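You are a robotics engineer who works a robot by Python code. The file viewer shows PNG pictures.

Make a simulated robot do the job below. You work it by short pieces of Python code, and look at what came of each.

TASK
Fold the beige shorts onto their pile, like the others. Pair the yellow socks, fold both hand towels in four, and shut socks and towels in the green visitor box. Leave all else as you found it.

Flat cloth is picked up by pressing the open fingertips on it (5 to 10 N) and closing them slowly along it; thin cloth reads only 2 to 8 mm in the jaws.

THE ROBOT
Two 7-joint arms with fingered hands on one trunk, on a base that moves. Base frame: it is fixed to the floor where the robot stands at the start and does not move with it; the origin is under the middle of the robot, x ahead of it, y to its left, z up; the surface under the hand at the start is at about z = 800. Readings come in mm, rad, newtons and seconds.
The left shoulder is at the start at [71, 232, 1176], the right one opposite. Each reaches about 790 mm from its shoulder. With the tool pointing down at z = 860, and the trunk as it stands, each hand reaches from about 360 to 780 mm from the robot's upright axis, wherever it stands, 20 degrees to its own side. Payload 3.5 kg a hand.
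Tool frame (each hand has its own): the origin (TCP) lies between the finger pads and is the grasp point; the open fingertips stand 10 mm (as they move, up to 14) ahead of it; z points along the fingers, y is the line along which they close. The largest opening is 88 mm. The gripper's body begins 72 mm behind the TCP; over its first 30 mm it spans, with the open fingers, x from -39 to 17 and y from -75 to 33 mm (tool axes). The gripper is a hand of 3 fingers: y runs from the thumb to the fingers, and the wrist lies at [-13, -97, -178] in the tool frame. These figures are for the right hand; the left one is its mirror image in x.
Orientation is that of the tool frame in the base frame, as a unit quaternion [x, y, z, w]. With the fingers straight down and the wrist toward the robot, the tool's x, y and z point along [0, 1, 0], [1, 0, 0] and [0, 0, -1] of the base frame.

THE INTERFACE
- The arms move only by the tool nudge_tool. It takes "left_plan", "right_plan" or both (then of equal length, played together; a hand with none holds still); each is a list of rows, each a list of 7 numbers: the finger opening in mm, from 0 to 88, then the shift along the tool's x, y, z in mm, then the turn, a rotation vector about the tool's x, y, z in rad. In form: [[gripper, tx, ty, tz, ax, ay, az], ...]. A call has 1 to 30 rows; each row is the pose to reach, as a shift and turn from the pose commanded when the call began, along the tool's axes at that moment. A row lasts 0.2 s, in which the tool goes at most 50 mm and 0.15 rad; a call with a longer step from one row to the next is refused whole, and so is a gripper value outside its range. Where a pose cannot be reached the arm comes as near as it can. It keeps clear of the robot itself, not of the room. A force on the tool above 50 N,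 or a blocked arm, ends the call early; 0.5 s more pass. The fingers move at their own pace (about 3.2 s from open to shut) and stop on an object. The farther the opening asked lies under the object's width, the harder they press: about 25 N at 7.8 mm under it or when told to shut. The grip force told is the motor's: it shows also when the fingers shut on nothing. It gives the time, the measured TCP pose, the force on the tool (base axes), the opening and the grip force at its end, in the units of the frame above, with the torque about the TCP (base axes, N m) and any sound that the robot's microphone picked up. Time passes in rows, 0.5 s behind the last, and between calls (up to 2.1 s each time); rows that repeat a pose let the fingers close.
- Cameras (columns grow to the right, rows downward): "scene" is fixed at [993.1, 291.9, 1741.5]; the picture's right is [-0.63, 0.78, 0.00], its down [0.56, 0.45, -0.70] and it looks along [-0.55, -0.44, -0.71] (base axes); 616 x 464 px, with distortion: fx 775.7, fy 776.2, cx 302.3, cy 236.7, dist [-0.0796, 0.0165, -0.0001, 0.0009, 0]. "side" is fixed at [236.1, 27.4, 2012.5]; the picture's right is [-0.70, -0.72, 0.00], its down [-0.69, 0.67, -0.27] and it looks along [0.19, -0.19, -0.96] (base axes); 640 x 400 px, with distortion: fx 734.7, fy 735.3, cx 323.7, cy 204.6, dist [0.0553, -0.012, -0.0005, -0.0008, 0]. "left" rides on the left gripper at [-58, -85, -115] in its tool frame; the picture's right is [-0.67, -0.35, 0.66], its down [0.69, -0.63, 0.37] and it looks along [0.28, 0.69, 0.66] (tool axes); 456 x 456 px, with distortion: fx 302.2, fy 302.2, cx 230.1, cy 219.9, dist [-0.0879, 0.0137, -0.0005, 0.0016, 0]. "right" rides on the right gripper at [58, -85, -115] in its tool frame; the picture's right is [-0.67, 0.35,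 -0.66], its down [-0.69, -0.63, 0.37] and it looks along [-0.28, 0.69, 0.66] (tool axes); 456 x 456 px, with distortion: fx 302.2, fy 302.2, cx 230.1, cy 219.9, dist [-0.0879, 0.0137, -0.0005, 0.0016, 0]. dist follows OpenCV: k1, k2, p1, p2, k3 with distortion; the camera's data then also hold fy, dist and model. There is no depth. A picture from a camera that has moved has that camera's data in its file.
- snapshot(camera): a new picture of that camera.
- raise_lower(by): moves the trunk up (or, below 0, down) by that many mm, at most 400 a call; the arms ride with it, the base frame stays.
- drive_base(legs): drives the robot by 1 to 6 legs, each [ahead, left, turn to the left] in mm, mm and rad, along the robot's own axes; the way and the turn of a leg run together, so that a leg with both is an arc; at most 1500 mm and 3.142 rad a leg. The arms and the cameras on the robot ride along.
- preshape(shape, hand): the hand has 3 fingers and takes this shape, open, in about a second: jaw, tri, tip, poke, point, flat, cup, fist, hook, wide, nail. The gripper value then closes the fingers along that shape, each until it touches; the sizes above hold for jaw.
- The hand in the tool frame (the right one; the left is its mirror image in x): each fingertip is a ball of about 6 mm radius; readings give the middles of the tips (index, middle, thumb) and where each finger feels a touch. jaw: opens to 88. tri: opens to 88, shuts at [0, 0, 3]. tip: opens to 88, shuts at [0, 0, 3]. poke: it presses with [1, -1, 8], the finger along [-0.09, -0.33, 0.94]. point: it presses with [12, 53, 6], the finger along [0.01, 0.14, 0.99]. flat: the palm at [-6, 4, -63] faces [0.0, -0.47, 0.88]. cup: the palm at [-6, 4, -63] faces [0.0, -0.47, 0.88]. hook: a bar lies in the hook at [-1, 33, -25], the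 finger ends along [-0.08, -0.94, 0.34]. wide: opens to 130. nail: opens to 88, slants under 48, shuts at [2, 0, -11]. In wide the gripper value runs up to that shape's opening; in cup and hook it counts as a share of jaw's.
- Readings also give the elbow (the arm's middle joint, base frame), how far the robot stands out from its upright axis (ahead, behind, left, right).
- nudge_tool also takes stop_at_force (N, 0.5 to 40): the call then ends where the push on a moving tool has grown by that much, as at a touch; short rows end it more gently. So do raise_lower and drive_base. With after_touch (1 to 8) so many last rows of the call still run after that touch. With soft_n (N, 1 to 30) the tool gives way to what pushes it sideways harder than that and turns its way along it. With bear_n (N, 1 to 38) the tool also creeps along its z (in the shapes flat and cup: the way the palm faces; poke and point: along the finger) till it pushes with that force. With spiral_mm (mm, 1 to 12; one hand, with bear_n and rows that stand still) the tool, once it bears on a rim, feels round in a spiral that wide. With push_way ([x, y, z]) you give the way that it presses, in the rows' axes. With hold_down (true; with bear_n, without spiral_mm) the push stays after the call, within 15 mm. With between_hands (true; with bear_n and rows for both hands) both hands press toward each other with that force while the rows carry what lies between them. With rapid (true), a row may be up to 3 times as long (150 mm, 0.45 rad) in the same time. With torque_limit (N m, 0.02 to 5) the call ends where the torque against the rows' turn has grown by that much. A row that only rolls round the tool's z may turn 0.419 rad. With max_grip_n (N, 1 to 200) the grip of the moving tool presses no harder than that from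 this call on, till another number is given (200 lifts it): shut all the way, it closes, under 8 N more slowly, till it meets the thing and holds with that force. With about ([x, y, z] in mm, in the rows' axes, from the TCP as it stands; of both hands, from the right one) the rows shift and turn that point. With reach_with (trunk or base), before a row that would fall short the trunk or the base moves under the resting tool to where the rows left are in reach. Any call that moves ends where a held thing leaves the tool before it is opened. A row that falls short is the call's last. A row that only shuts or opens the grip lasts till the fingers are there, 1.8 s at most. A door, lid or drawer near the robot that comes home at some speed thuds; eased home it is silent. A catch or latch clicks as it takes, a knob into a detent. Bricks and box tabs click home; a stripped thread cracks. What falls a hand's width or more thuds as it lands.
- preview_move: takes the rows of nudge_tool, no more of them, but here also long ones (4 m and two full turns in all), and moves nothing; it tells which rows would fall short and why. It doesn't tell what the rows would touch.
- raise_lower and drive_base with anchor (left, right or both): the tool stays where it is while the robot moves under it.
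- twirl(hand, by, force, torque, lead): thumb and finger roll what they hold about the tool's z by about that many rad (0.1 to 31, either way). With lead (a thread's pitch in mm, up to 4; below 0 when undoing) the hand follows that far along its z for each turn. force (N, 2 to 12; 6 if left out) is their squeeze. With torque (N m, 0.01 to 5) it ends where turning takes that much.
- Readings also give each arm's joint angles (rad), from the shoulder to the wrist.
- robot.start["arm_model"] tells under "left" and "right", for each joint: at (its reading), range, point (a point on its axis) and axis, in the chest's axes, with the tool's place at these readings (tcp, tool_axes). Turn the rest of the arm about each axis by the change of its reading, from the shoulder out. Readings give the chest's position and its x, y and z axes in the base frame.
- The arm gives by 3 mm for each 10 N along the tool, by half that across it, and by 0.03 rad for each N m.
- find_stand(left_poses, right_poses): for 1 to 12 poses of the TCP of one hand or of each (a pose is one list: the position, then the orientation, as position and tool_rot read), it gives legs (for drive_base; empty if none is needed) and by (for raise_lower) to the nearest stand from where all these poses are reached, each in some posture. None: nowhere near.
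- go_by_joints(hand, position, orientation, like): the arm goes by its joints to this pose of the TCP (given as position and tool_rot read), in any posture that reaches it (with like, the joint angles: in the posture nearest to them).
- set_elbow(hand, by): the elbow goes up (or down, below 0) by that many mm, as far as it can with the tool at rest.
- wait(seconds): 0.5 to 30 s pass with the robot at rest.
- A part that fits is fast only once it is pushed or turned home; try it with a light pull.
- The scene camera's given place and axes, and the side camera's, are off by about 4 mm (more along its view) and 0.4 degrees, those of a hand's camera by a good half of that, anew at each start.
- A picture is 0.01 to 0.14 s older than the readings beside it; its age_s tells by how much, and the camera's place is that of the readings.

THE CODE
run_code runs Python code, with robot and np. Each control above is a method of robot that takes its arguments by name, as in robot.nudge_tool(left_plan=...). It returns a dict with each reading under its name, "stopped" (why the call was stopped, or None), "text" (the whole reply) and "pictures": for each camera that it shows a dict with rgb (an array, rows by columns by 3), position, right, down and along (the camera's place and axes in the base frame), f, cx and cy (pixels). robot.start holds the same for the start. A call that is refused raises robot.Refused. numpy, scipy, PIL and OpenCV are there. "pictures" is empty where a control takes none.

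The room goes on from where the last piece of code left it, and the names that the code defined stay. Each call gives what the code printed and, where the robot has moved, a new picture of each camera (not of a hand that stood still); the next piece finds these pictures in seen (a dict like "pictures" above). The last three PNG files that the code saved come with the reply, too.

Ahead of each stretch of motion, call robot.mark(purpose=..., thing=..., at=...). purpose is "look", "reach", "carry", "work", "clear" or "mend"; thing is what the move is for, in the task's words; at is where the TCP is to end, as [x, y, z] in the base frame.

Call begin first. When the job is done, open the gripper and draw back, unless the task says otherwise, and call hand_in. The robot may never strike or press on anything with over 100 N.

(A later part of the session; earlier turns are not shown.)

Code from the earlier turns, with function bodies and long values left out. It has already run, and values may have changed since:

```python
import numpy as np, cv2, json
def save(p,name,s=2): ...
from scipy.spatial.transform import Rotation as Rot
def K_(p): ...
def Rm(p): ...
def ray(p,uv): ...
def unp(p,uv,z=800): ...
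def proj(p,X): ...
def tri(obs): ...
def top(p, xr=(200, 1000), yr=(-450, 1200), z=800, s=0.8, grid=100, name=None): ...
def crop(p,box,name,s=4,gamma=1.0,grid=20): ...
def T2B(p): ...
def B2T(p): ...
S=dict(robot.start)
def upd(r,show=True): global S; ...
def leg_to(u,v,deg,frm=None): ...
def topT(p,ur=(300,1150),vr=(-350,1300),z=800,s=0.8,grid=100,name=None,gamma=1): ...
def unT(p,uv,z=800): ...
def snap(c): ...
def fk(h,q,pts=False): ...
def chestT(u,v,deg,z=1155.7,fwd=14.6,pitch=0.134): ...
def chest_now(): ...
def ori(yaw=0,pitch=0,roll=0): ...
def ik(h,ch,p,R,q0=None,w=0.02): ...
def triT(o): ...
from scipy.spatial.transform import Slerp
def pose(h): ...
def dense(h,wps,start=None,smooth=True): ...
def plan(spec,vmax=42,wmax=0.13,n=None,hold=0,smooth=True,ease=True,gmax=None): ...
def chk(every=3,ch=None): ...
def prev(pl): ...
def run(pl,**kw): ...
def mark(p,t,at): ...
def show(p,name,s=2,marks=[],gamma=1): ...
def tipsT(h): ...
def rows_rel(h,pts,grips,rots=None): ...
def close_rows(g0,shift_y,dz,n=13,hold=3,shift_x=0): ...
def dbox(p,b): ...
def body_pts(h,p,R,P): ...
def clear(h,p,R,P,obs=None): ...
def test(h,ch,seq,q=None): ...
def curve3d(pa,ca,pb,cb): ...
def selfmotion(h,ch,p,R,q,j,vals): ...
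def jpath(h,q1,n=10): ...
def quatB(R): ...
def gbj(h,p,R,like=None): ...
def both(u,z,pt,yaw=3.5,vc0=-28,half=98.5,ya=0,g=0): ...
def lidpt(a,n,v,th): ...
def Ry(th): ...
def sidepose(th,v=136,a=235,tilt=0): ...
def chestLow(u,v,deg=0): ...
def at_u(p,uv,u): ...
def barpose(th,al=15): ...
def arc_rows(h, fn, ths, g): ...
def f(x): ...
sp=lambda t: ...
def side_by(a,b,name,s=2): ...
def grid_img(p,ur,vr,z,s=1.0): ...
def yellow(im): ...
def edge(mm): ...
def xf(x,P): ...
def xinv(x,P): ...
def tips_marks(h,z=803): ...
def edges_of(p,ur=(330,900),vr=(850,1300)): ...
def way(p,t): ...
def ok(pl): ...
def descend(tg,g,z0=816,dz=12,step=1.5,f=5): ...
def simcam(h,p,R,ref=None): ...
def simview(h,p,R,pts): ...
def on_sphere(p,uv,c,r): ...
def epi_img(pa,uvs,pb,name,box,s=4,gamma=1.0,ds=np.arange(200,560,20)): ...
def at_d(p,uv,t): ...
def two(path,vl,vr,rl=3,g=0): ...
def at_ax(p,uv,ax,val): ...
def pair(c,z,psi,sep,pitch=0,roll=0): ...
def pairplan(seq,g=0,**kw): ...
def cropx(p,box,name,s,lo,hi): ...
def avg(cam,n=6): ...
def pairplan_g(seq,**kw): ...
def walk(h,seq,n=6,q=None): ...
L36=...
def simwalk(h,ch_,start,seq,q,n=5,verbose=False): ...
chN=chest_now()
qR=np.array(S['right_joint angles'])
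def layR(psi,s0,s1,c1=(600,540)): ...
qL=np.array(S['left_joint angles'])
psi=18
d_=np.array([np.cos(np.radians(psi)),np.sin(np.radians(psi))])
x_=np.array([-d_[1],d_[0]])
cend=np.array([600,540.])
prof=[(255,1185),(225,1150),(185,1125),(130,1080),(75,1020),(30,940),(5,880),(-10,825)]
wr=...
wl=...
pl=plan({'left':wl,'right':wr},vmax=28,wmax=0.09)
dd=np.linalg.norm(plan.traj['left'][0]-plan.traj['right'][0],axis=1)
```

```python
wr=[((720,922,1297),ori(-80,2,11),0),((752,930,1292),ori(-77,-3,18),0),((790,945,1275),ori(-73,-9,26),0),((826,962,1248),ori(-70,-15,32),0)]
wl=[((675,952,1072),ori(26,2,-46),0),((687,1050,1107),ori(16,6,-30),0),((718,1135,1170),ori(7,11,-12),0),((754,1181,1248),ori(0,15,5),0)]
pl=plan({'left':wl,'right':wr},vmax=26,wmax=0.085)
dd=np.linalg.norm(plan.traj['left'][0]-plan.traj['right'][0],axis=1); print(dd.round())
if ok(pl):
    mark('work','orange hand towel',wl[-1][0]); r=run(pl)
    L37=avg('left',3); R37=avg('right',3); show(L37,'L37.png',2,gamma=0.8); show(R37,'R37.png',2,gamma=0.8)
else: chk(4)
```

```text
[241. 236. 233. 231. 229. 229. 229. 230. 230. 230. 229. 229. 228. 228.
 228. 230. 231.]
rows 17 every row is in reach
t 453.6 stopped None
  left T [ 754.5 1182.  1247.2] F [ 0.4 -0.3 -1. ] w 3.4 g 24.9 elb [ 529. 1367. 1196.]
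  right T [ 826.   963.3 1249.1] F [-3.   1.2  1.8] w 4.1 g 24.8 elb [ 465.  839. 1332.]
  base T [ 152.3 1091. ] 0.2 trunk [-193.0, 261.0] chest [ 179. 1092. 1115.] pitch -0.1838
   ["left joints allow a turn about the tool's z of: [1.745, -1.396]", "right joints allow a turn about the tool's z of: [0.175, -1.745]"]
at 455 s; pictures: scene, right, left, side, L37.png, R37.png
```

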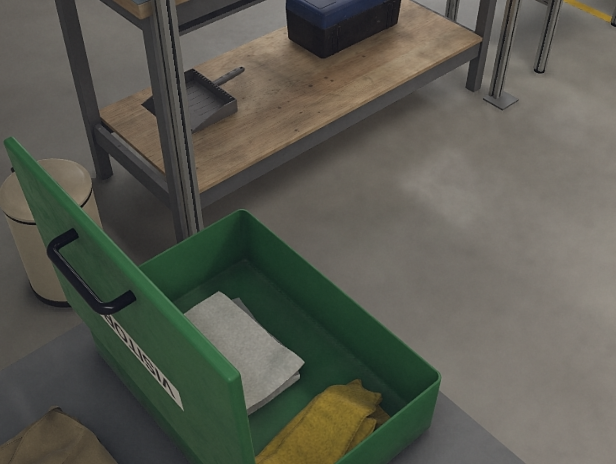

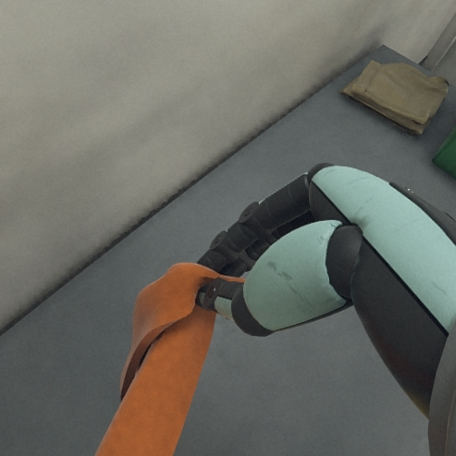

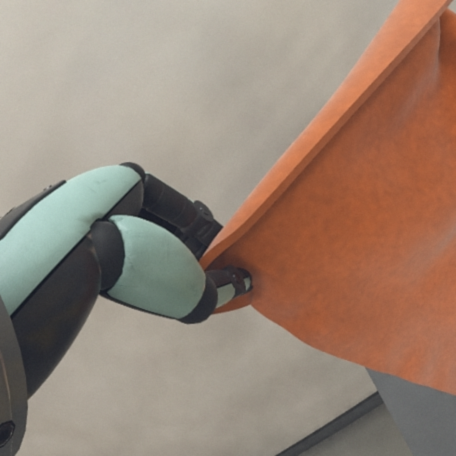

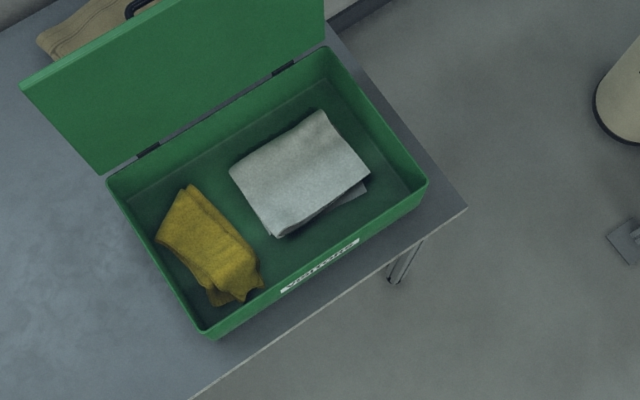

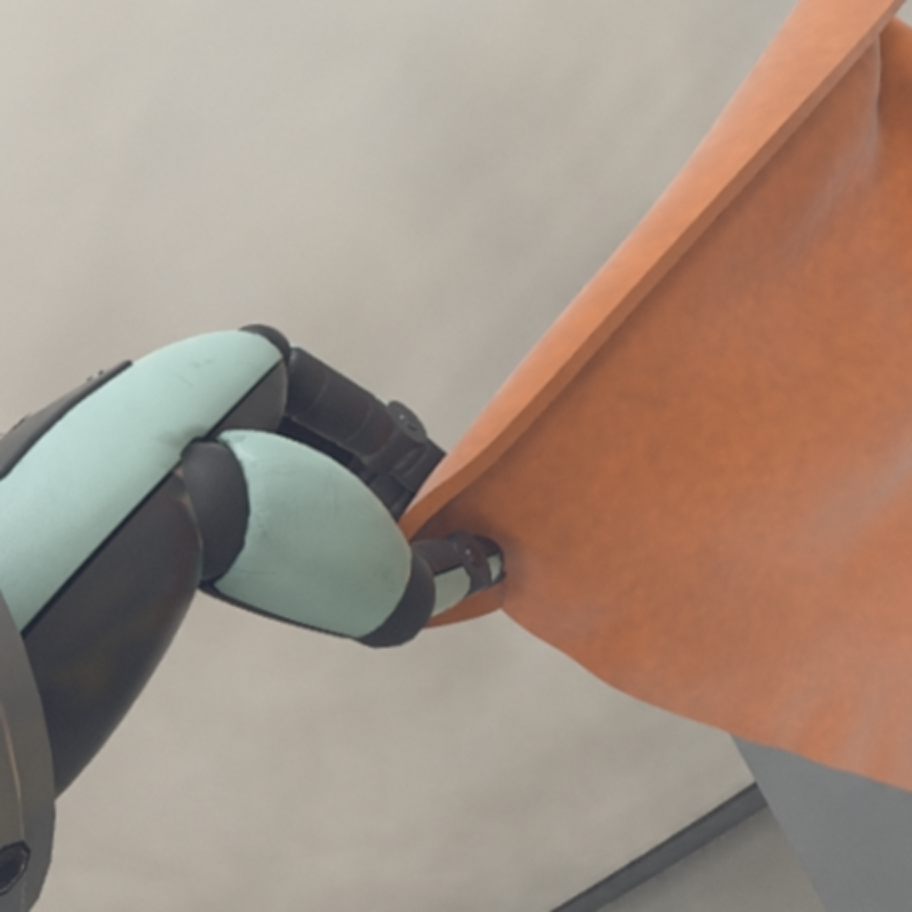

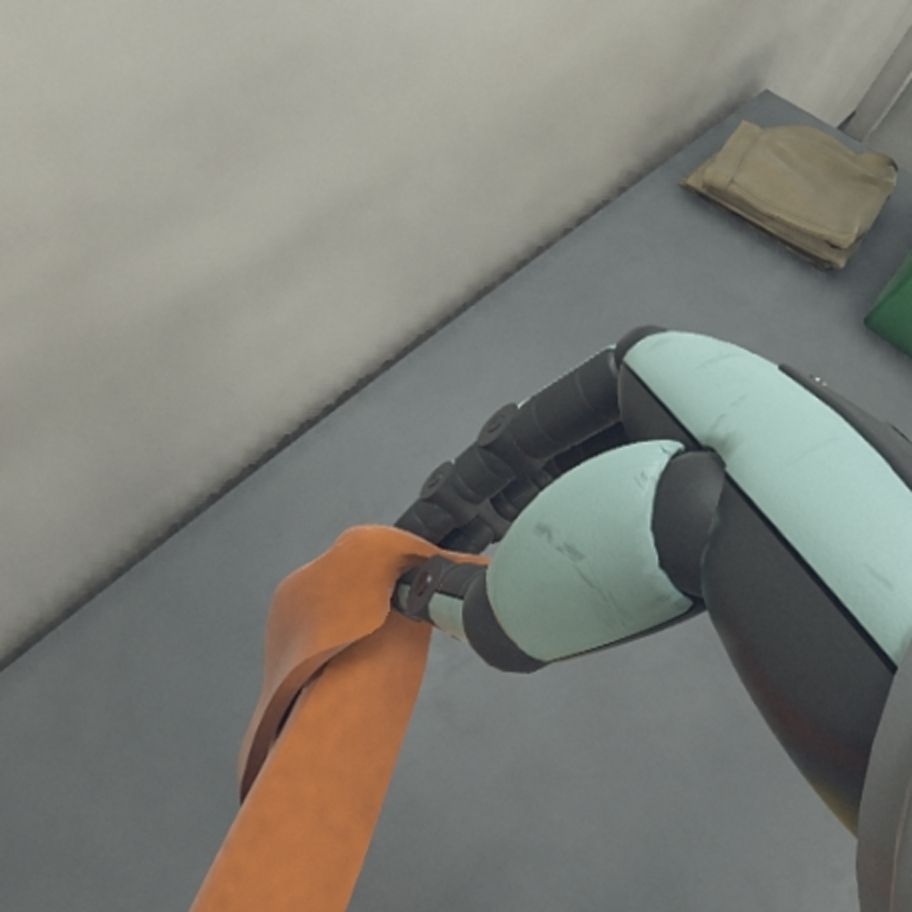

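```python
pr=pose('right')[0]; 
def rel(X): 
    v=np.array(X)-pr; return np.array([v[:2]@d_,v[:2]@x_,X[2]]).round()
print('cam',rel(B2T(R37['position'])))
for px in [(175,263),(140,290),(133,330),(125,370),(121,398),(150,335),(180,312)]:
    print(px,[rel(unT(R37,px,z)).tolist() for z in (1240,1200,1100,1000,900)])
R37=avg('right',6); crop(R37,(80,240,260,456),'cR.png',4,0.7)
```

```text
cam [ -14.   50. 1397.]
(175, 263) [[25.0, 1.0, 1240.0], [35.0, -12.0, 1200.0], [60.0, -43.0, 1100.0], [85.0, -75.0, 1000.0], [110.0, -106.0, 900.0]]
(140, 290) [[34.0, 22.0, 1240.0], [46.0, 15.0, 1200.0], [76.0, -3.0, 1100.0], [106.0, -20.0, 1000.0], [137.0, -38.0, 900.0]]
(133, 330) [[26.0, 41.0, 1240.0], [36.0, 39.0, 1200.0], [61.0, 33.0, 1100.0], [86.0, 27.0, 1000.0], [112.0, 21.0, 900.0]]
(125, 370) [[19.0, 58.0, 1240.0], [28.0, 60.0, 1200.0], [49.0, 65.0, 1100.0], [70.0, 70.0, 1000.0], [91.0, 75.0, 900.0]]
(121, 398) [[14.0, 69.0, 1240.0], [22.0, 74.0, 1200.0], [40.0, 86.0, 1100.0], [58.0, 98.0, 1000.0], [76.0, 110.0, 900.0]]
(150, 335) [[17.0, 39.0, 1240.0], [25.0, 36.0, 1200.0], [45.0, 29.0, 1100.0], [65.0, 23.0, 1000.0], [84.0, 16.0, 900.0]]
(180, 312) [[10.0, 23.0, 1240.0], [16.0, 16.0, 1200.0], [31.0, -2.0, 1100.0], [46.0, -19.0, 1000.0], [61.0, -37.0, 900.0]]
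at 455 s; pictures: cR.png
```

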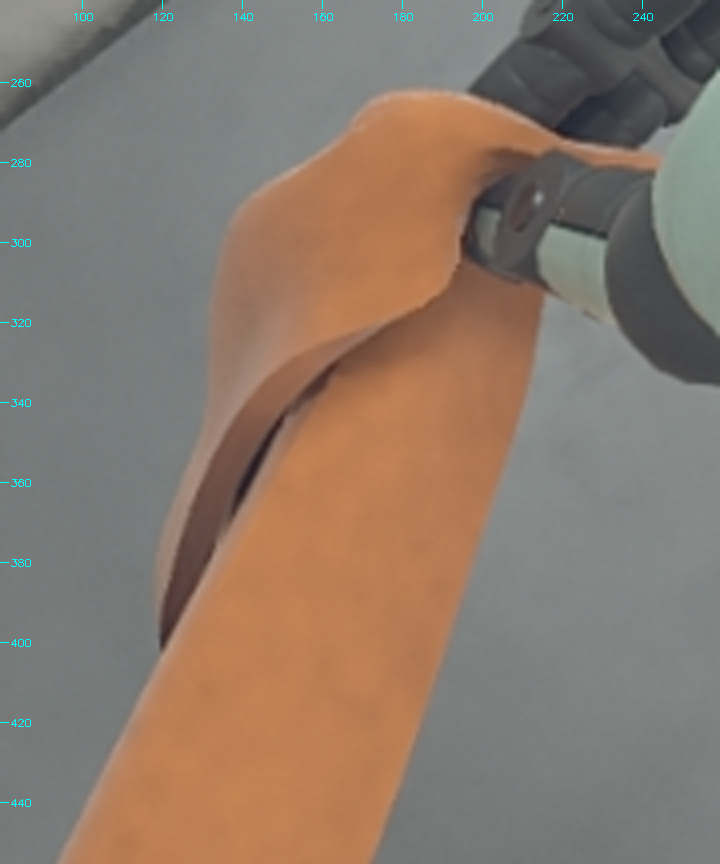

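```python
def on_plane(p,uv,off=0):
    o=B2T(p['position']); d=B2T(np.asarray(ray(p,uv)).reshape(-1)); n=np.r_[d_,0]
    return o+d*((pr-o)@n+off)/(d@n)
print('camL',rel(B2T(L37['position'])))
for px in [(250,305),(300,340),(365,365),(455,393),(455,200),(440,70),(440,20),(455,10),(400,0)]:
    print(px,[rel(on_plane(L37,px,o)).tolist() for o in (-20,0,20,40)])
L37=avg('left',6); crop(L37,(256,0,456,200),'cL.png',4,1.0)
```

```text
camL [-127.  199. 1331.]
(250, 305) [[-20.0, 235.0, 1248.0], [0.0, 242.0, 1233.0], [20.0, 249.0, 1217.0], [40.0, 255.0, 1202.0]]
(300, 340) [[-20.0, 242.0, 1209.0], [0.0, 250.0, 1186.0], [20.0, 257.0, 1164.0], [40.0, 265.0, 1141.0]]
(365, 365) [[-20.0, 241.0, 1149.0], [0.0, 249.0, 1115.0], [20.0, 257.0, 1081.0], [40.0, 265.0, 1047.0]]
(455, 393) [[-20.0, 237.0, 1015.0], [-0.0, 244.0, 956.0], [20.0, 251.0, 896.0], [40.0, 258.0, 837.0]]
(455, 200) [[-20.0, 132.0, 1166.0], [-0.0, 120.0, 1135.0], [20.0, 107.0, 1105.0], [40.0, 95.0, 1074.0]]
(440, 70) [[-20.0, 95.0, 1228.0], [-0.0, 76.0, 1209.0], [20.0, 57.0, 1190.0], [40.0, 37.0, 1171.0]]
(440, 20) [[-20.0, 81.0, 1244.0], [-0.0, 58.0, 1227.0], [20.0, 36.0, 1211.0], [40.0, 14.0, 1195.0]]
(455, 10) [[-20.0, 71.0, 1239.0], [-0.0, 47.0, 1222.0], [20.0, 23.0, 1205.0], [40.0, -1.0, 1188.0]]
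(400, 0) [[-20.0, 92.0, 1267.0], [-0.0, 72.0, 1255.0], [20.0, 52.0, 1243.0], [40.0, 32.0, 1231.0]]
at 455 s; pictures: cL.png
```

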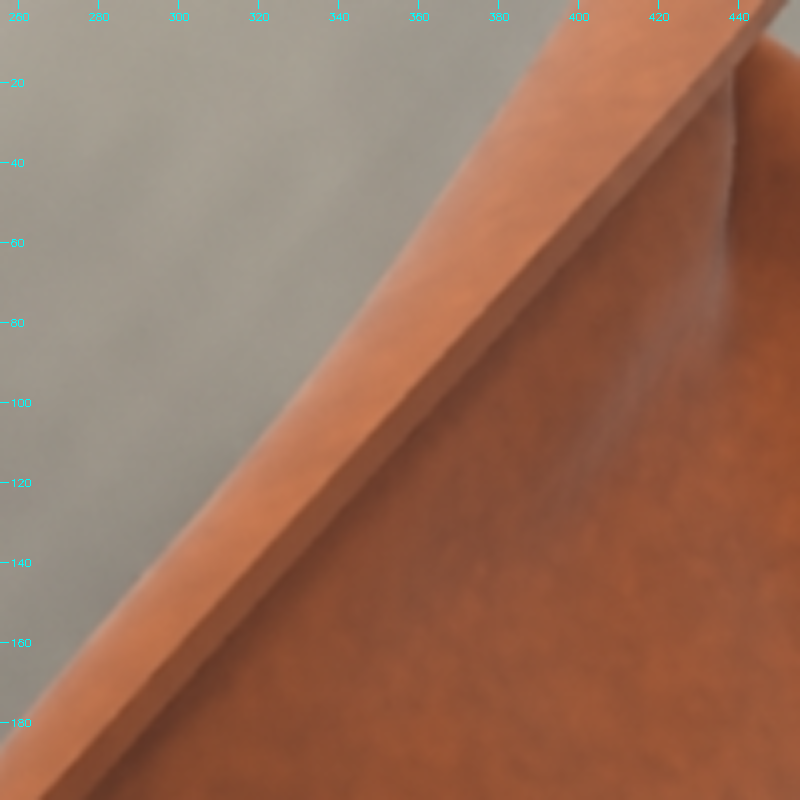

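```python
mark('carry','orange hand towel',(790,601,1188))
leg=leg_to(150,620,0); print(leg)
r=upd(robot.drive_base(legs=[leg]))
r=upd(robot.raise_lower(by=-60))
print(pose('left')[0],pose('right')[0])
L38=avg('left',3); R38=avg('right',3); show(L38,'L38.png',1,gamma=0.8); show(R38,'R38.png',1,gamma=0.8)
```

```text
[-3.2682100513495675, -471.04099422381927, -0.004042266695444302]
t 458.7 stopped None
  left T [ 751.6  703.1 1246.9] F [ 0.9 -1.  -1.2] w 3.4 g 25.5 elb [ 526.  890. 1195.]
  right T [ 822.6  484.4 1249. ] F [-0.6  1.9  0.3] w 4.1 g 25.3 elb [ 461.  362. 1331.]
  base T [144.3 615.2] -0.1 trunk [-193.0, 261.0] chest [ 176.  614. 1115.] pitch -0.184
t 460.2 stopped None
  left T [ 748.9  705.1 1189. ] F [-0.2 -0.4 -0.2] w 3.4 g 24.9 elb [ 515.  936. 1198.]
  right T [ 820.3  486.5 1191.3] F [0.8 0.5 1.7] w 4.1 g 25.5 elb [ 470.  342. 1279.]
  base T [144.4 615.5] -0.1 trunk [-133.0, 321.0] chest [ 201.  616. 1048.] pitch -0.2713
[ 748.92012802  705.06165109 1189.        ] [ 820.25979052  486.51528861 1191.3       ]
at 461 s; pictures: scene, right, left, side, L38.png, R38.png
```

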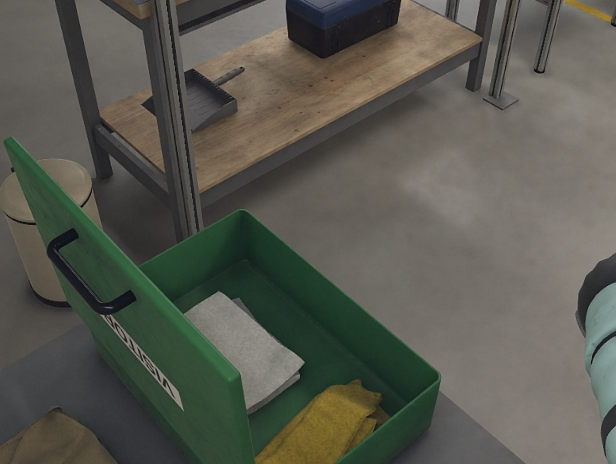

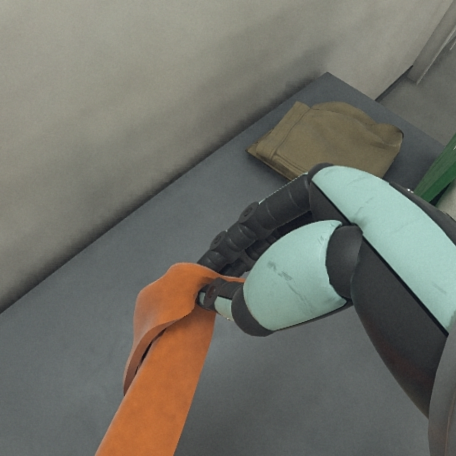

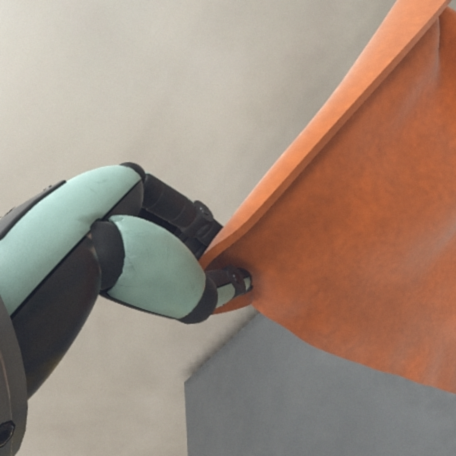

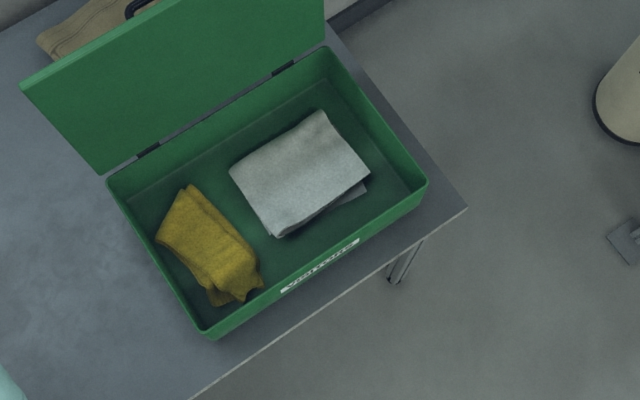

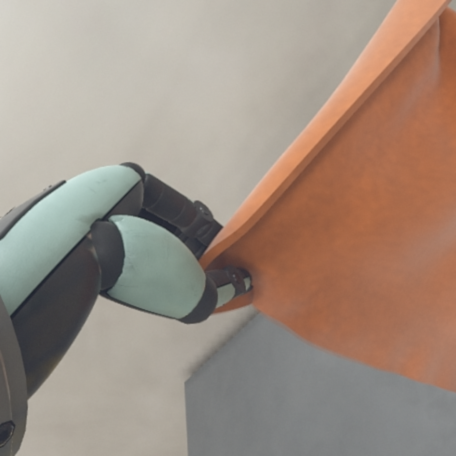

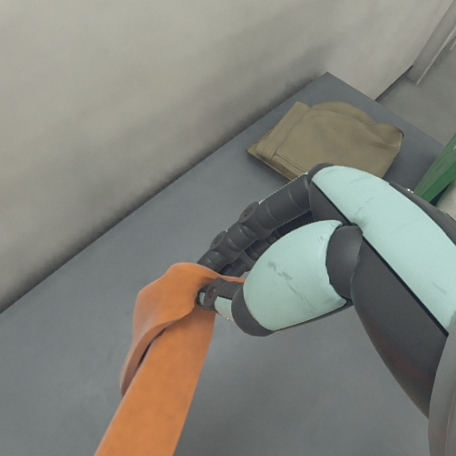

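```python
c0=(pose('left')[0][:2]+pose('right')[0][:2])/2
def pr_(s,z,oL,oR,c=None,sep=231,g=0):
    c=(c0 if c is None else c)+d_*s
    return (np.r_[c+x_*sep/2,z],oL,g),(np.r_[c-x_*sep/2,z],oR,g)
profA=[(22,1184),(32,1168),(15,1150),(-15,1128),(-48,1095),(-72,1060),(-85,1030)]
W=[pr_(s,z,ori(-i*0.7,15,5),ori(-70,-15,32)) for i,(s,z) in enumerate(profA)]
pl=plan({'left':[w[0] for w in W],'right':[w[1] for w in W]},vmax=22)
if ok(pl):
    mark('work','orange hand towel',W[-1][0][0]); r=run(pl)
    LA=avg('left',2); RA=avg('right',2)
    show(LA,'LA.png',1,gamma=0.8); show(RA,'RA.png',1,gamma=0.8)
else: chk(3)
```

```text
rows 13 every row is in reach
t 466.1 stopped None
  left T [ 669.2  677.9 1028.2] F [ 1.2 -1.5 -1.3] w 3.4 g 25.5 elb [ 521.  971. 1150.]
  right T [ 739.7  458.9 1027.9] F [-1.2  2.4  1.9] w 4.1 g 24.8 elb [ 455.  243. 1247.]
  base T [144.4 615.5] -0.1 trunk [-133.0, 321.0] chest [ 202.  615. 1048.] pitch -0.2721
   ["left joints allow a turn about the tool's z of: [2.443, -1.396]", "right joints allow a turn about the tool's z of: [4.363, -4.712]"]
at 466 s; pictures: scene, right, left, side, LA.png, RA.png
```

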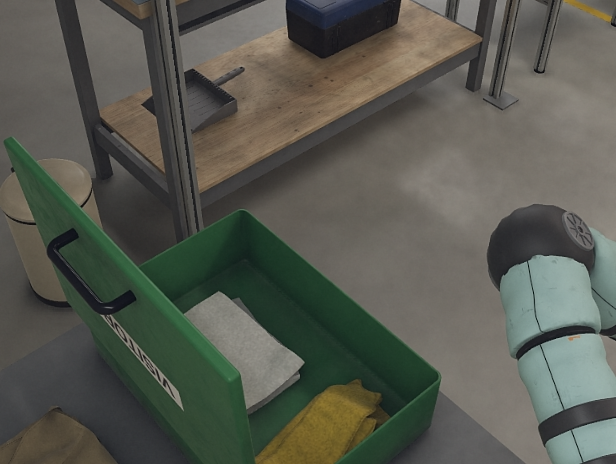

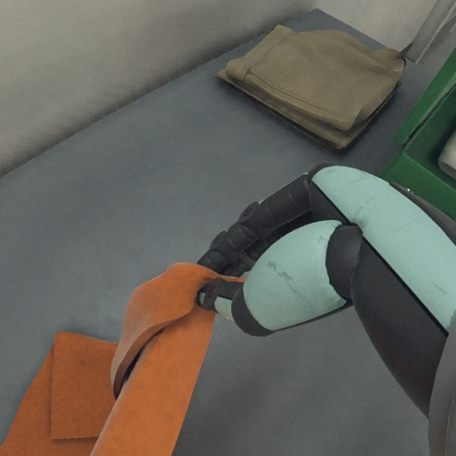

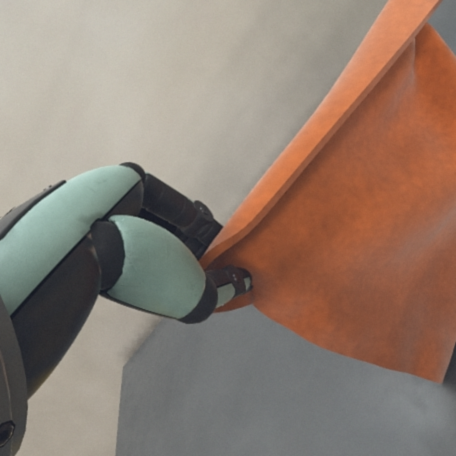

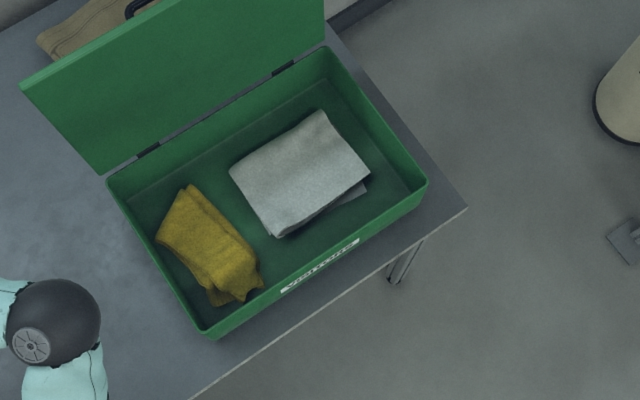

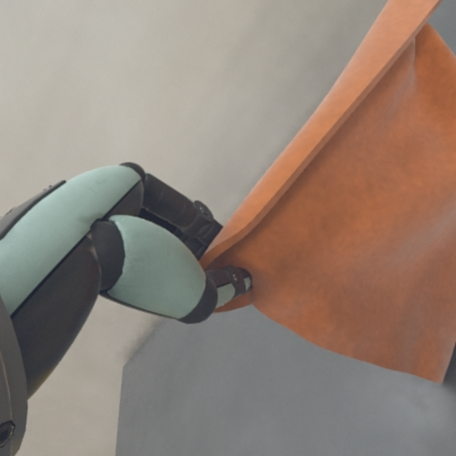

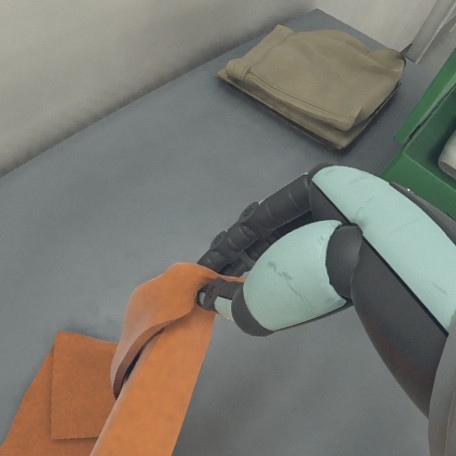

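```python
RA=avg('right',6); crop(RA,(0,240,240,456),'cR.png',4,0.8)
pr=pose('right')[0]
for px in [(57,332),(115,344),(52,438),(97,437),(53,350),(0,448),(25,395)]:
    X=unT(RA,px,805); print(px,X.round(),rel(X))
print(rel(B2T(RA['position'])))
```

```text
(57, 332) [863. 575. 805.] [154.  72. 805.]
(115, 344) [807. 536. 805.] [ 87.  52. 805.]
(52, 438) [779. 639. 805.] [ 93. 160. 805.]
(97, 437) [747. 606. 805.] [ 53. 138. 805.]
(53, 350) [850. 589. 805.] [145.  90. 805.]
(0, 448) [807. 682. 805.] [133. 191. 805.]
(25, 395) [832. 637. 805.] [143. 141. 805.]
[ -13.   49. 1176.]
at 466 s; pictures: cR.png
```

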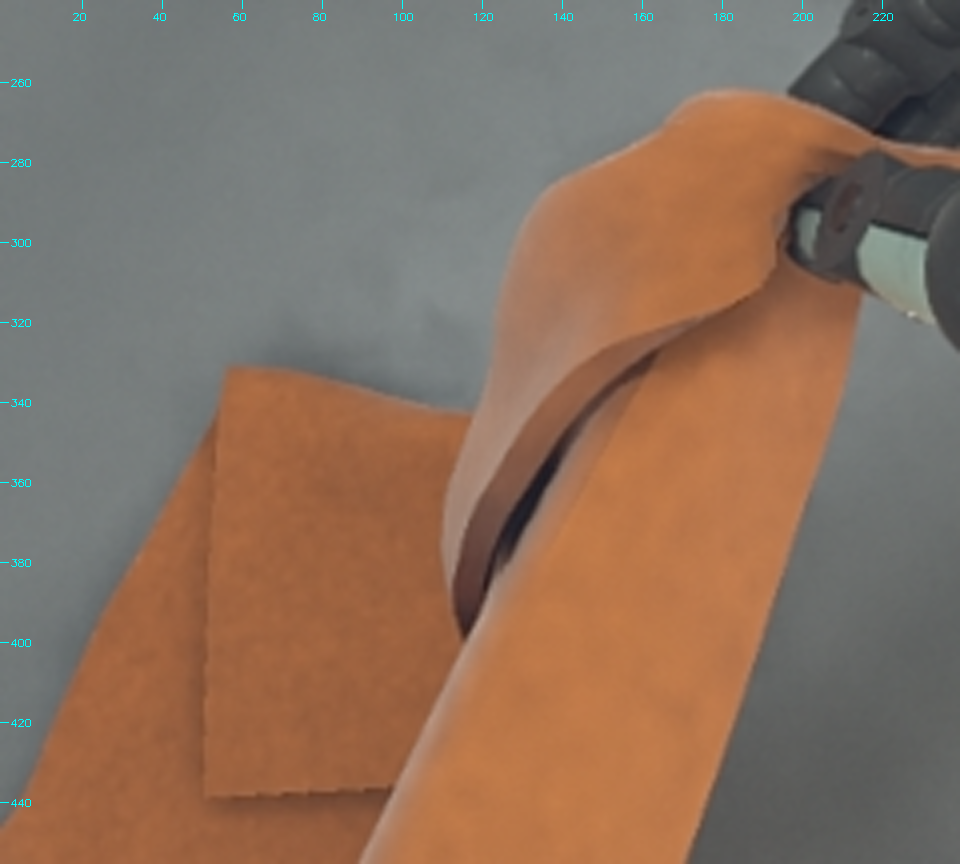

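```python
ch_=chest_now(); qR=np.array(S['right_joint angles']); print(qR)
Rn=pose('right')[1]
for oR,nm in [(ori(-150,-45,0),'a'),(ori(-150,-55,0),'b'),(ori(-140,-50,10),'c'),(ori(-162,-55,-15),'d'),(ori(-150,-65,-10),'e')]:
    Rm=Slerp([0,1],Rot.from_matrix([Rn,oR]))(0.5).as_matrix()
    seq=[(pr_(-55,1110,None,None)[1][0],Rm),(pr_(-5,1180,None,None)[1][0],oR),(pr_(20,1168,None,None)[1][0],oR),(pr_(-15,1128,None,None)[1][0],oR),(pr_(-85,1030,None,None)[1][0],oR),(pr_(-140,920,None,None)[1][0],oR),(pr_(-175,830,None,None)[1][0],oR)]
    o,q=simwalk('right',ch_,pose('right'),seq,qR,verbose=(nm in 'bd'))
    print(nm,[float(a) for a in o],q.round(2),'z',oR[:,2].round(2))
```

```text
[ 2.491  1.122 -1.92   1.883 -2.077  1.566 -0.918]
a [0.0, 1.4, 9.0, 4.1, 0.0, 0.0, 0.0] [ 1.52  1.26 -1.25  2.11 -2.15  1.59  0.22] z [ 0.61  0.35 -0.71]
right [ 768.  469. 1110.] 0.0 [ 2.49  1.04 -1.79  1.46 -1.79  1.76 -0.78] el [ 467.  269. 1253.] wr [ 673.  466. 1289.]
right [ 816.  484. 1180.] 0.0 [ 2.46  0.81 -1.72  0.84 -1.62  1.95 -0.61] el [ 494.  332. 1250.] wr [ 731.  450. 1361.]
right [ 839.  492. 1168.] 0.0 [ 2.42  0.7  -1.74  0.65 -1.62  1.96 -0.7 ] el [ 509.  362. 1237.] wr [ 755.  458. 1349.]
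right [ 806.  481. 1128.] 0.0 [ 2.38  0.94 -1.67  1.14 -1.62  1.78 -0.39] el [ 493.  290. 1234.] wr [ 722.  447. 1309.]
right [ 739.  460. 1030.] 0.0 [ 2.25  1.22 -1.63  1.74 -1.67  1.51 -0.  ] el [ 466.  210. 1201.] wr [ 655.  426. 1211.]
right [687. 443. 920.] 0.0 [ 2.06  1.35 -1.68  2.09 -1.85  1.26  0.3 ] el [ 452.  172. 1162.] wr [ 603.  409. 1101.]
right [654. 432. 830.] 0.0 [ 1.87  1.35 -1.76  2.23 -2.11  1.09  0.54] el [ 455.  160. 1125.] wr [ 569.  398. 1011.]
b [0.0, 0.0, 0.0, 0.0, 0.0, 0.0, 0.0] [ 1.87  1.35 -1.76  2.23 -2.11  1.09  0.54] z [ 0.71  0.41 -0.57]
c [0.0, 0.0, 0.0, 0.0, 0.0, 0.0, 0.0] [ 1.93  1.28 -1.79  2.21 -2.15  1.24  0.49] z [ 0.69  0.35 -0.63]
right [ 768.  469. 1110.] 0.0 [ 2.47  1.04 -1.78  1.41 -1.73  1.77 -0.82] el [ 469.  267. 1249.] wr [ 682.  455. 1293.]
right [ 816.  484. 1180.] 0.0 [ 2.42  0.82 -1.69  0.77 -1.53  1.98 -0.64] el [ 499.  328. 1242.] wr [ 742.  425. 1360.]
right [ 839.  492. 1168.] 0.0 [ 2.38  0.69 -1.72  0.54 -1.54  2.02 -0.76] el [ 514.  363. 1228.] wr [ 766.  433. 1348.]
right [ 806.  481. 1128.] 0.0 [ 2.34  0.96 -1.63  1.09 -1.51  1.78 -0.42] el [ 496.  282. 1225.] wr [ 733.  422. 1308.]
right [ 739.  460. 1030.] 0.0 [ 2.19  1.26 -1.59  1.7  -1.54  1.47 -0.06] el [ 463.  199. 1191.] wr [ 666.  400. 1210.]
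right [687. 443. 920.] 0.0 [ 2.    1.4  -1.64  2.05 -1.67  1.17  0.2 ] el [ 442.  160. 1153.] wr [ 614.  383. 1100.]
right [654. 432. 830.] 0.0 [ 1.82  1.41 -1.73  2.18 -1.89  0.96  0.41] el [ 441.  147. 1120.] wr [ 581.  373. 1010.]
d [0.0, 0.0, 0.0, 0.0, 0.0, 0.0, 0.0] [ 1.82  1.41 -1.73  2.18 -1.89  0.96  0.41] z [ 0.67  0.49 -0.55]
e [0.0, 0.0, 0.0, 0.0, 0.0, 0.0, 0.0] [ 1.75  1.48 -1.73  2.25 -2.07  0.79  0.42] z [ 0.69  0.6  -0.42]
at 466 s; pictures: none, as the robot has not moved
```

```python
oR=ori(-158,-54,-12)
sl=Slerp([0,1],Rot.from_matrix([pose('right')[1],oR]))
W=[pr_(s,z,ori(-4+4*f,15,5),sl(f).as_matrix()) for s,z,f in [(-65,1085,0.35),(-35,1140,0.7),(0,1182,1.0)]]
pl=plan({'left':[w[0] for w in W],'right':[w[1] for w in W]},vmax=22,wmax=0.12)
if ok(pl):
    mark('mend','orange hand towel',W[-1][1][0]); r=run(pl)
    LA=avg('left',2); RA=avg('right',4)
    show(RA,'RA.png',2,gamma=0.8)
else: chk(3)
```

```text
rows 14 every row is in reach
t 469.6 stopped None
  left T [ 749.3  705.8 1181.8] F [ 1.6 -2.5 -0.3] w 3.4 g 24.8 elb [ 514.  940. 1198.]
  right T [ 822.4  486.7 1182.4] F [-1.3  1.4  1.8] w 3.4 g 25.2 elb [ 501.  350. 1243.]
  base T [144.4 615.5] -0.1 trunk [-133.0, 321.0] chest [ 203.  615. 1047.] pitch -0.2743
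   ["left joints allow a turn about the tool's z of: [1.92, -1.396]", "right joints allow a turn about the tool's z of: [0.698, -6.283]"]
at 471 s; pictures: scene, right, left, side, RA.png
```

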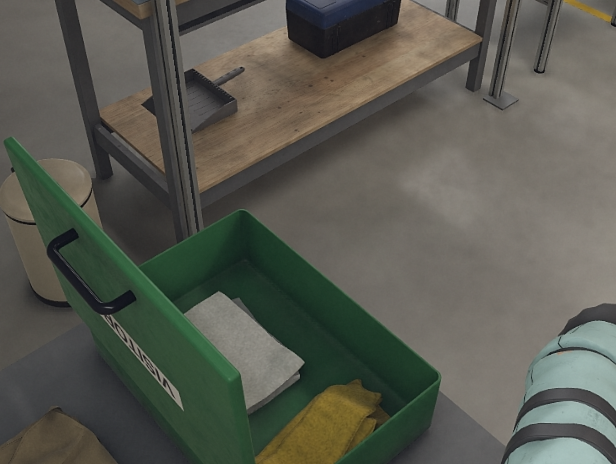

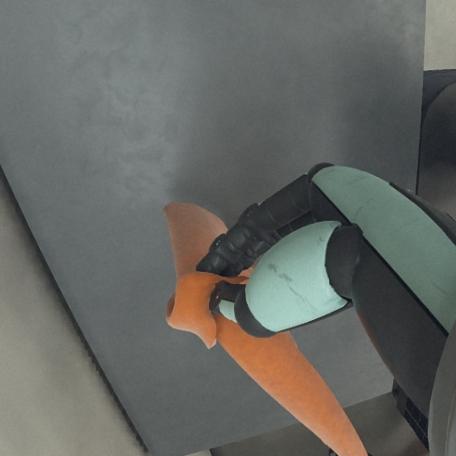

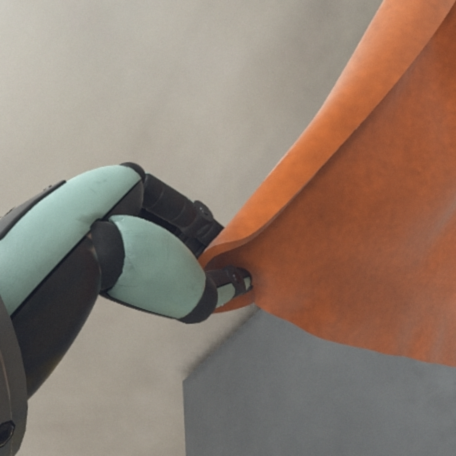

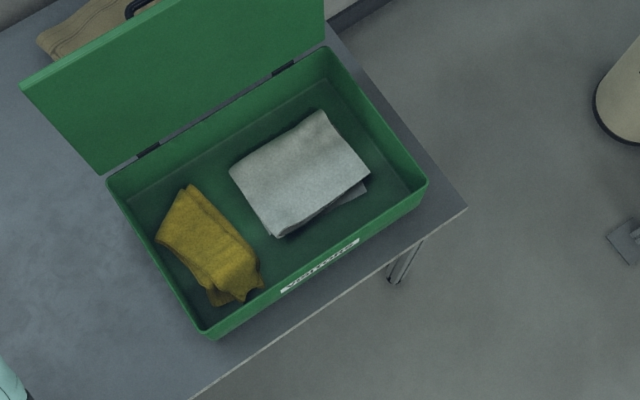

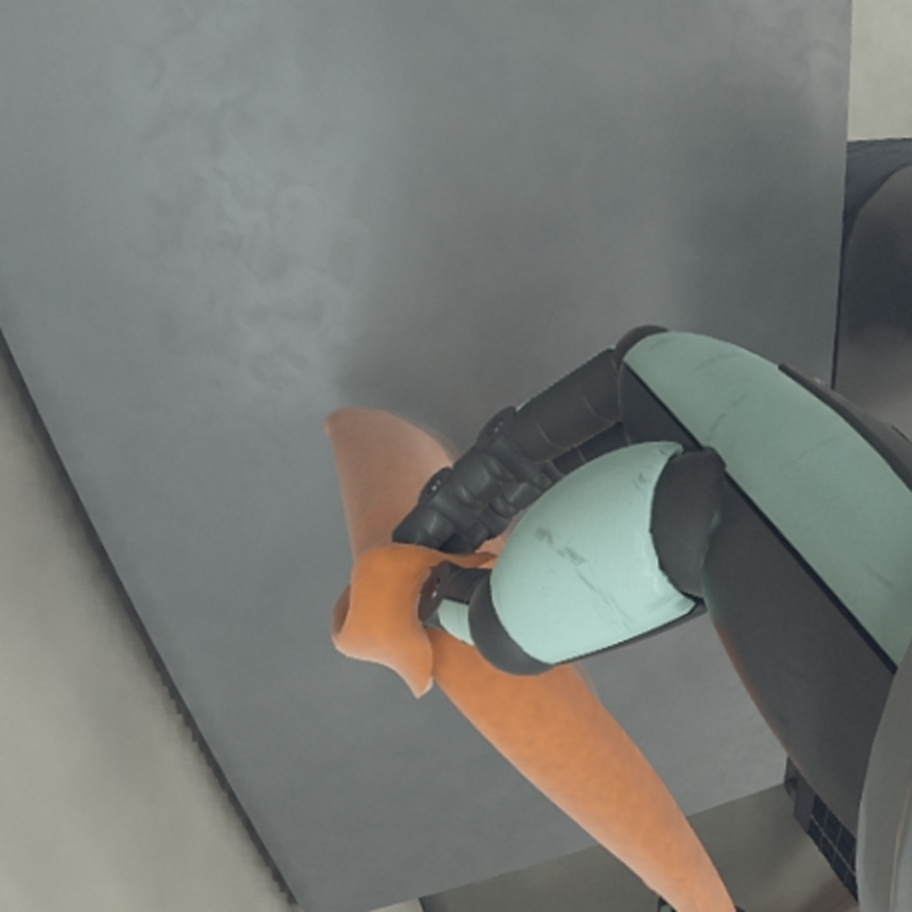

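```python
pr=pose('right')[0]
for px in [(165,208),(190,204),(210,212),(226,228),(255,265),(295,345)]:
    print(px,[rel(unT(RA,px,z)).tolist() for z in (830,860)])
print(rel(B2T(RA['position'])),S['right_fingertips'])
RA=avg('right',6); crop(RA,(140,190,320,380),'cR.png',5,0.8)
```

```text
Traceback (most recent call last):
  File "code201", line 3, in <module>
    print(px,[rel(unT(RA,px,z)).tolist() for z in (830,860)])
                  ~~~^^^^^^^^^
  File "code5", line 31, in unT
    def unT(p,uv,z=800): return B2T(unp(p,uv,z))
                                    ~~~^^^^^^^^
  File "code2", line 11, in unp
    d=ray(p,uv); o=np.array(p['position'],float); return o+d*(z-o[2])/d[2]
  File "code2", line 9, in ray
    d=Rm(p).T@np.array([n[0],n[1],1.]); return d/np.linalg.norm(d)
      ~~^^^
TypeError: 'numpy.ndarray' object is not callable
at 471 s; pictures: none, as the robot has not moved
```

```python
def Rm(p): return np.array([p['right'],p['down'],p['along']],float)
print(proj(L36,T2B([696.1,891.4,1056.7])))
for px in [(165,208),(190,204),(210,212),(226,228),(255,265),(295,345)]:
    print(px,[rel(unT(RA,px,z)).tolist() for z in (830,860)])
print(rel(B2T(RA['position'])),S['right_fingertips'])
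RA=avg('right',6); crop(RA,(140,190,320,380),'cR.png',5,0.8)
```

```text
[[241.23737591 275.41651333]]
(165, 208) [[77.0, 61.0, 830.0], [71.0, 52.0, 860.0]]
(190, 204) [[38.0, 77.0, 830.0], [34.0, 67.0, 860.0]]
(210, 212) [[17.0, 108.0, 830.0], [14.0, 96.0, 860.0]]
(226, 228) [[7.0, 149.0, 830.0], [5.0, 135.0, 860.0]]
(255, 265) [[-3.0, 248.0, 830.0], [-4.0, 227.0, 860.0]]
(295, 345) [[12.0, 495.0, 830.0], [10.0, 459.0, 860.0]]
[ -25.  -82. 1313.] [[4.5, 3.4, 1.4], [-7.2, 9.8, 3.1], [-7.7, -5.5, 1.4]]
at 472 s; pictures: cR.png
```

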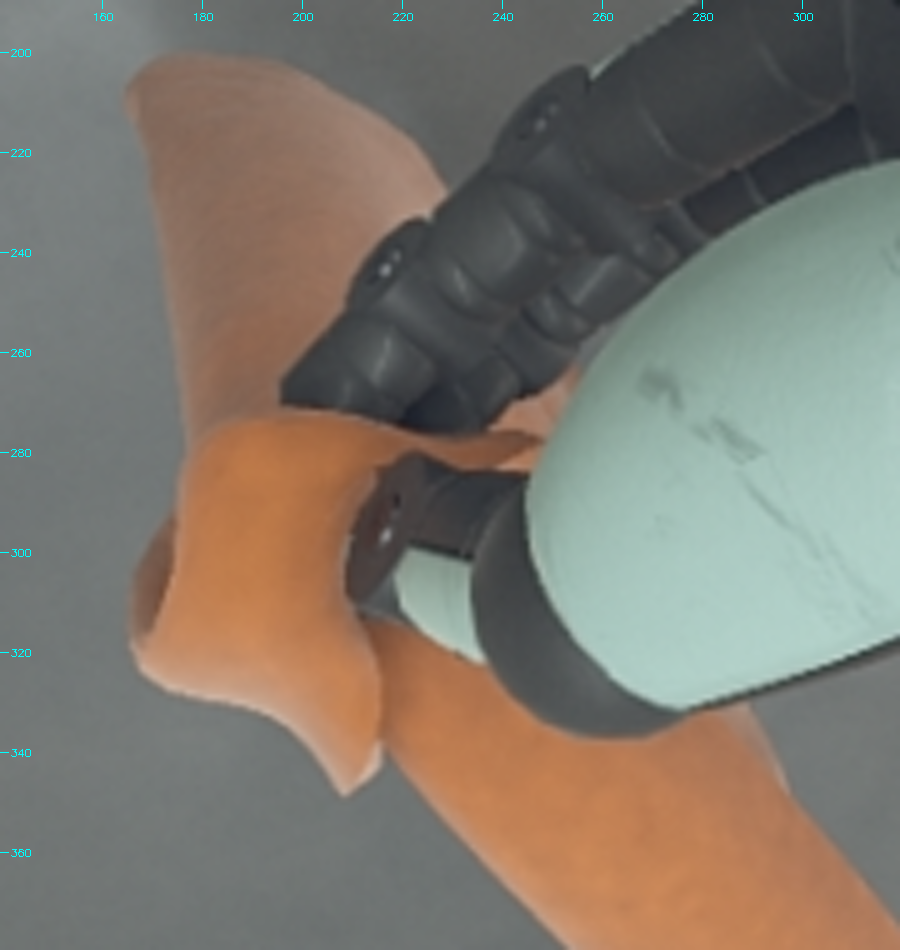

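```python
for px in [(255,305),(330,340),(400,357),(455,365)]:
    print(px,[rel(on_plane(LA,px,o)).tolist() for o in (-20,0,20,40)])
for px in [(165,208),(170,235),(178,275),(168,305),(208,348),(250,277)]:
    print(px,[rel(unT(RA,px,z)).tolist() for z in (850,1000,1100,1170,1190,1200)])
LA=avg('left',6); show(LA,'LA.png',2,gamma=1.0)
```

```text
(255, 305) [[-20.0, 235.0, 1180.0], [-0.0, 242.0, 1164.0], [20.0, 249.0, 1148.0], [40.0, 255.0, 1132.0]]
(330, 340) [[-20.0, 237.0, 1123.0], [-0.0, 244.0, 1097.0], [20.0, 251.0, 1070.0], [40.0, 257.0, 1044.0]]
(400, 357) [[-20.0, 229.0, 1054.0], [0.0, 235.0, 1015.0], [20.0, 240.0, 976.0], [40.0, 246.0, 937.0]]
(455, 365) [[-20.0, 217.0, 979.0], [-0.0, 220.0, 926.0], [20.0, 223.0, 873.0], [40.0, 227.0, 820.0]]
(165, 208) [[73.0, 55.0, 850.0], [41.0, 11.0, 1000.0], [20.0, -19.0, 1100.0], [5.0, -40.0, 1170.0], [1.0, -46.0, 1190.0], [-1.0, -49.0, 1200.0]]
(170, 235) [[92.0, 100.0, 850.0], [54.0, 41.0, 1000.0], [29.0, 2.0, 1100.0], [11.0, -26.0, 1170.0], [6.0, -34.0, 1190.0], [4.0, -38.0, 1200.0]]
(178, 275) [[122.0, 173.0, 850.0], [75.0, 90.0, 1000.0], [43.0, 35.0, 1100.0], [21.0, -3.0, 1170.0], [14.0, -14.0, 1190.0], [11.0, -20.0, 1200.0]]
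(168, 305) [[172.0, 218.0, 850.0], [108.0, 121.0, 1000.0], [66.0, 56.0, 1100.0], [36.0, 10.0, 1170.0], [28.0, -2.0, 1190.0], [23.0, -9.0, 1200.0]]
(208, 348) [[167.0, 357.0, 850.0], [105.0, 215.0, 1000.0], [63.0, 120.0, 1100.0], [34.0, 53.0, 1170.0], [26.0, 34.0, 1190.0], [22.0, 25.0, 1200.0]]
(250, 277) [[15.0, 252.0, 850.0], [2.0, 144.0, 1000.0], [-6.0, 72.0, 1100.0], [-12.0, 21.0, 1170.0], [-14.0, 7.0, 1190.0], [-15.0, -1.0, 1200.0]]
at 472 s; pictures: LA.png
```

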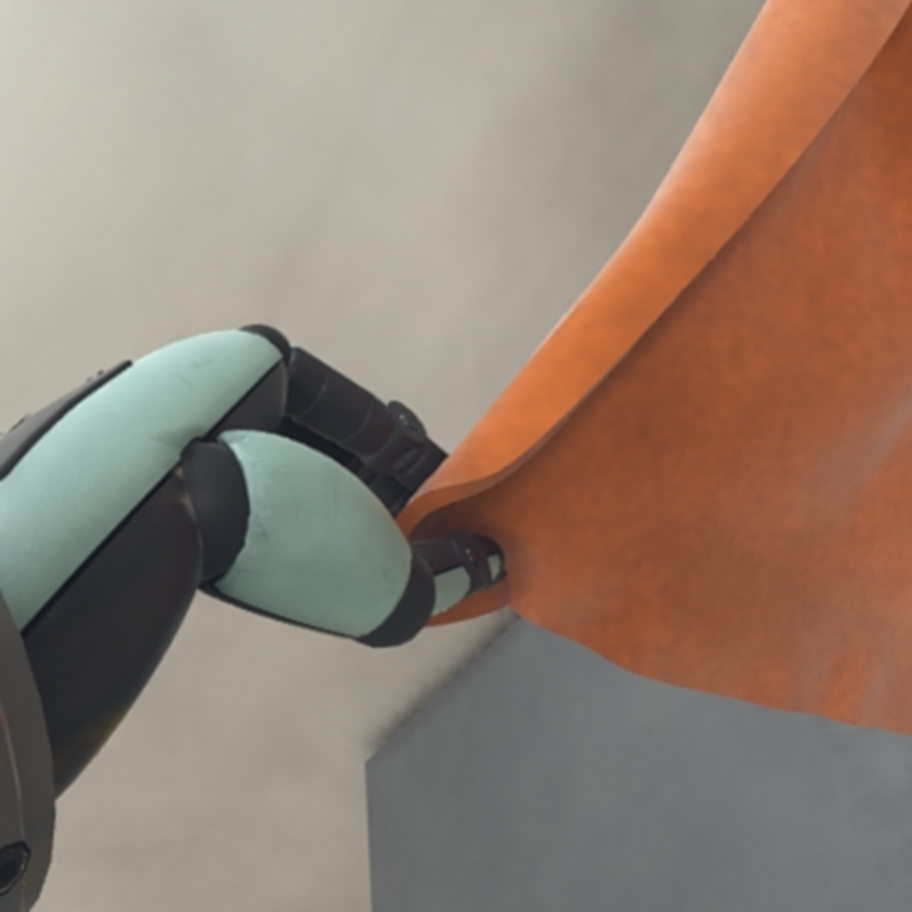

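```python
def prx(s,x,zl,zr,oL,oR_,sep=231):
    c=c0+d_*s+x_*x; h=np.sqrt(sep**2-(zl-zr)**2)/2
    return (np.r_[c+x_*h,zl],oL,0),(np.r_[c-x_*h,zr],oR_,0)
profB=[(18,-12,1180,1168),(22,-12,1164,1142),(12,15,1152,1127),(-8,42,1138,1115),(-38,55,1112,1098),(-62,58,1080,1072)]
W=[prx(s,x,zl,zr,ori(0,15,5),oR,232) for s,x,zl,zr in profB]
pl=plan({'left':[w[0] for w in W],'right':[w[1] for w in W]},vmax=16)
if ok(pl):
    mark('mend','orange hand towel',W[-1][1][0]); r=run(pl)
    LA=avg('left',2); RA=avg('right',4)
    show(RA,'RA.png',2,gamma=0.8)
else: chk(3)
```

```text
rows 15 every row is in reach
t 475.7 stopped None
  left T [ 672.7  741.7 1079.9] F [ 0.8 -1.2 -1.4] w 2.9 g 25.4 elb [ 488. 1017. 1167.]
  right T [ 742.4  521.1 1071.2] F [-1.3  2.3  1.2] w 3.4 g 25.0 elb [ 483.  248. 1215.]
  base T [144.4 615.5] -0.1 trunk [-133.0, 321.0] chest [ 202.  615. 1048.] pitch -0.2718
   ["left joints allow a turn about the tool's z of: [2.094, -1.222]", "right joints allow a turn about the tool's z of: [4.189, -2.094]"]
at 476 s; pictures: scene, right, left, side, RA.png
```

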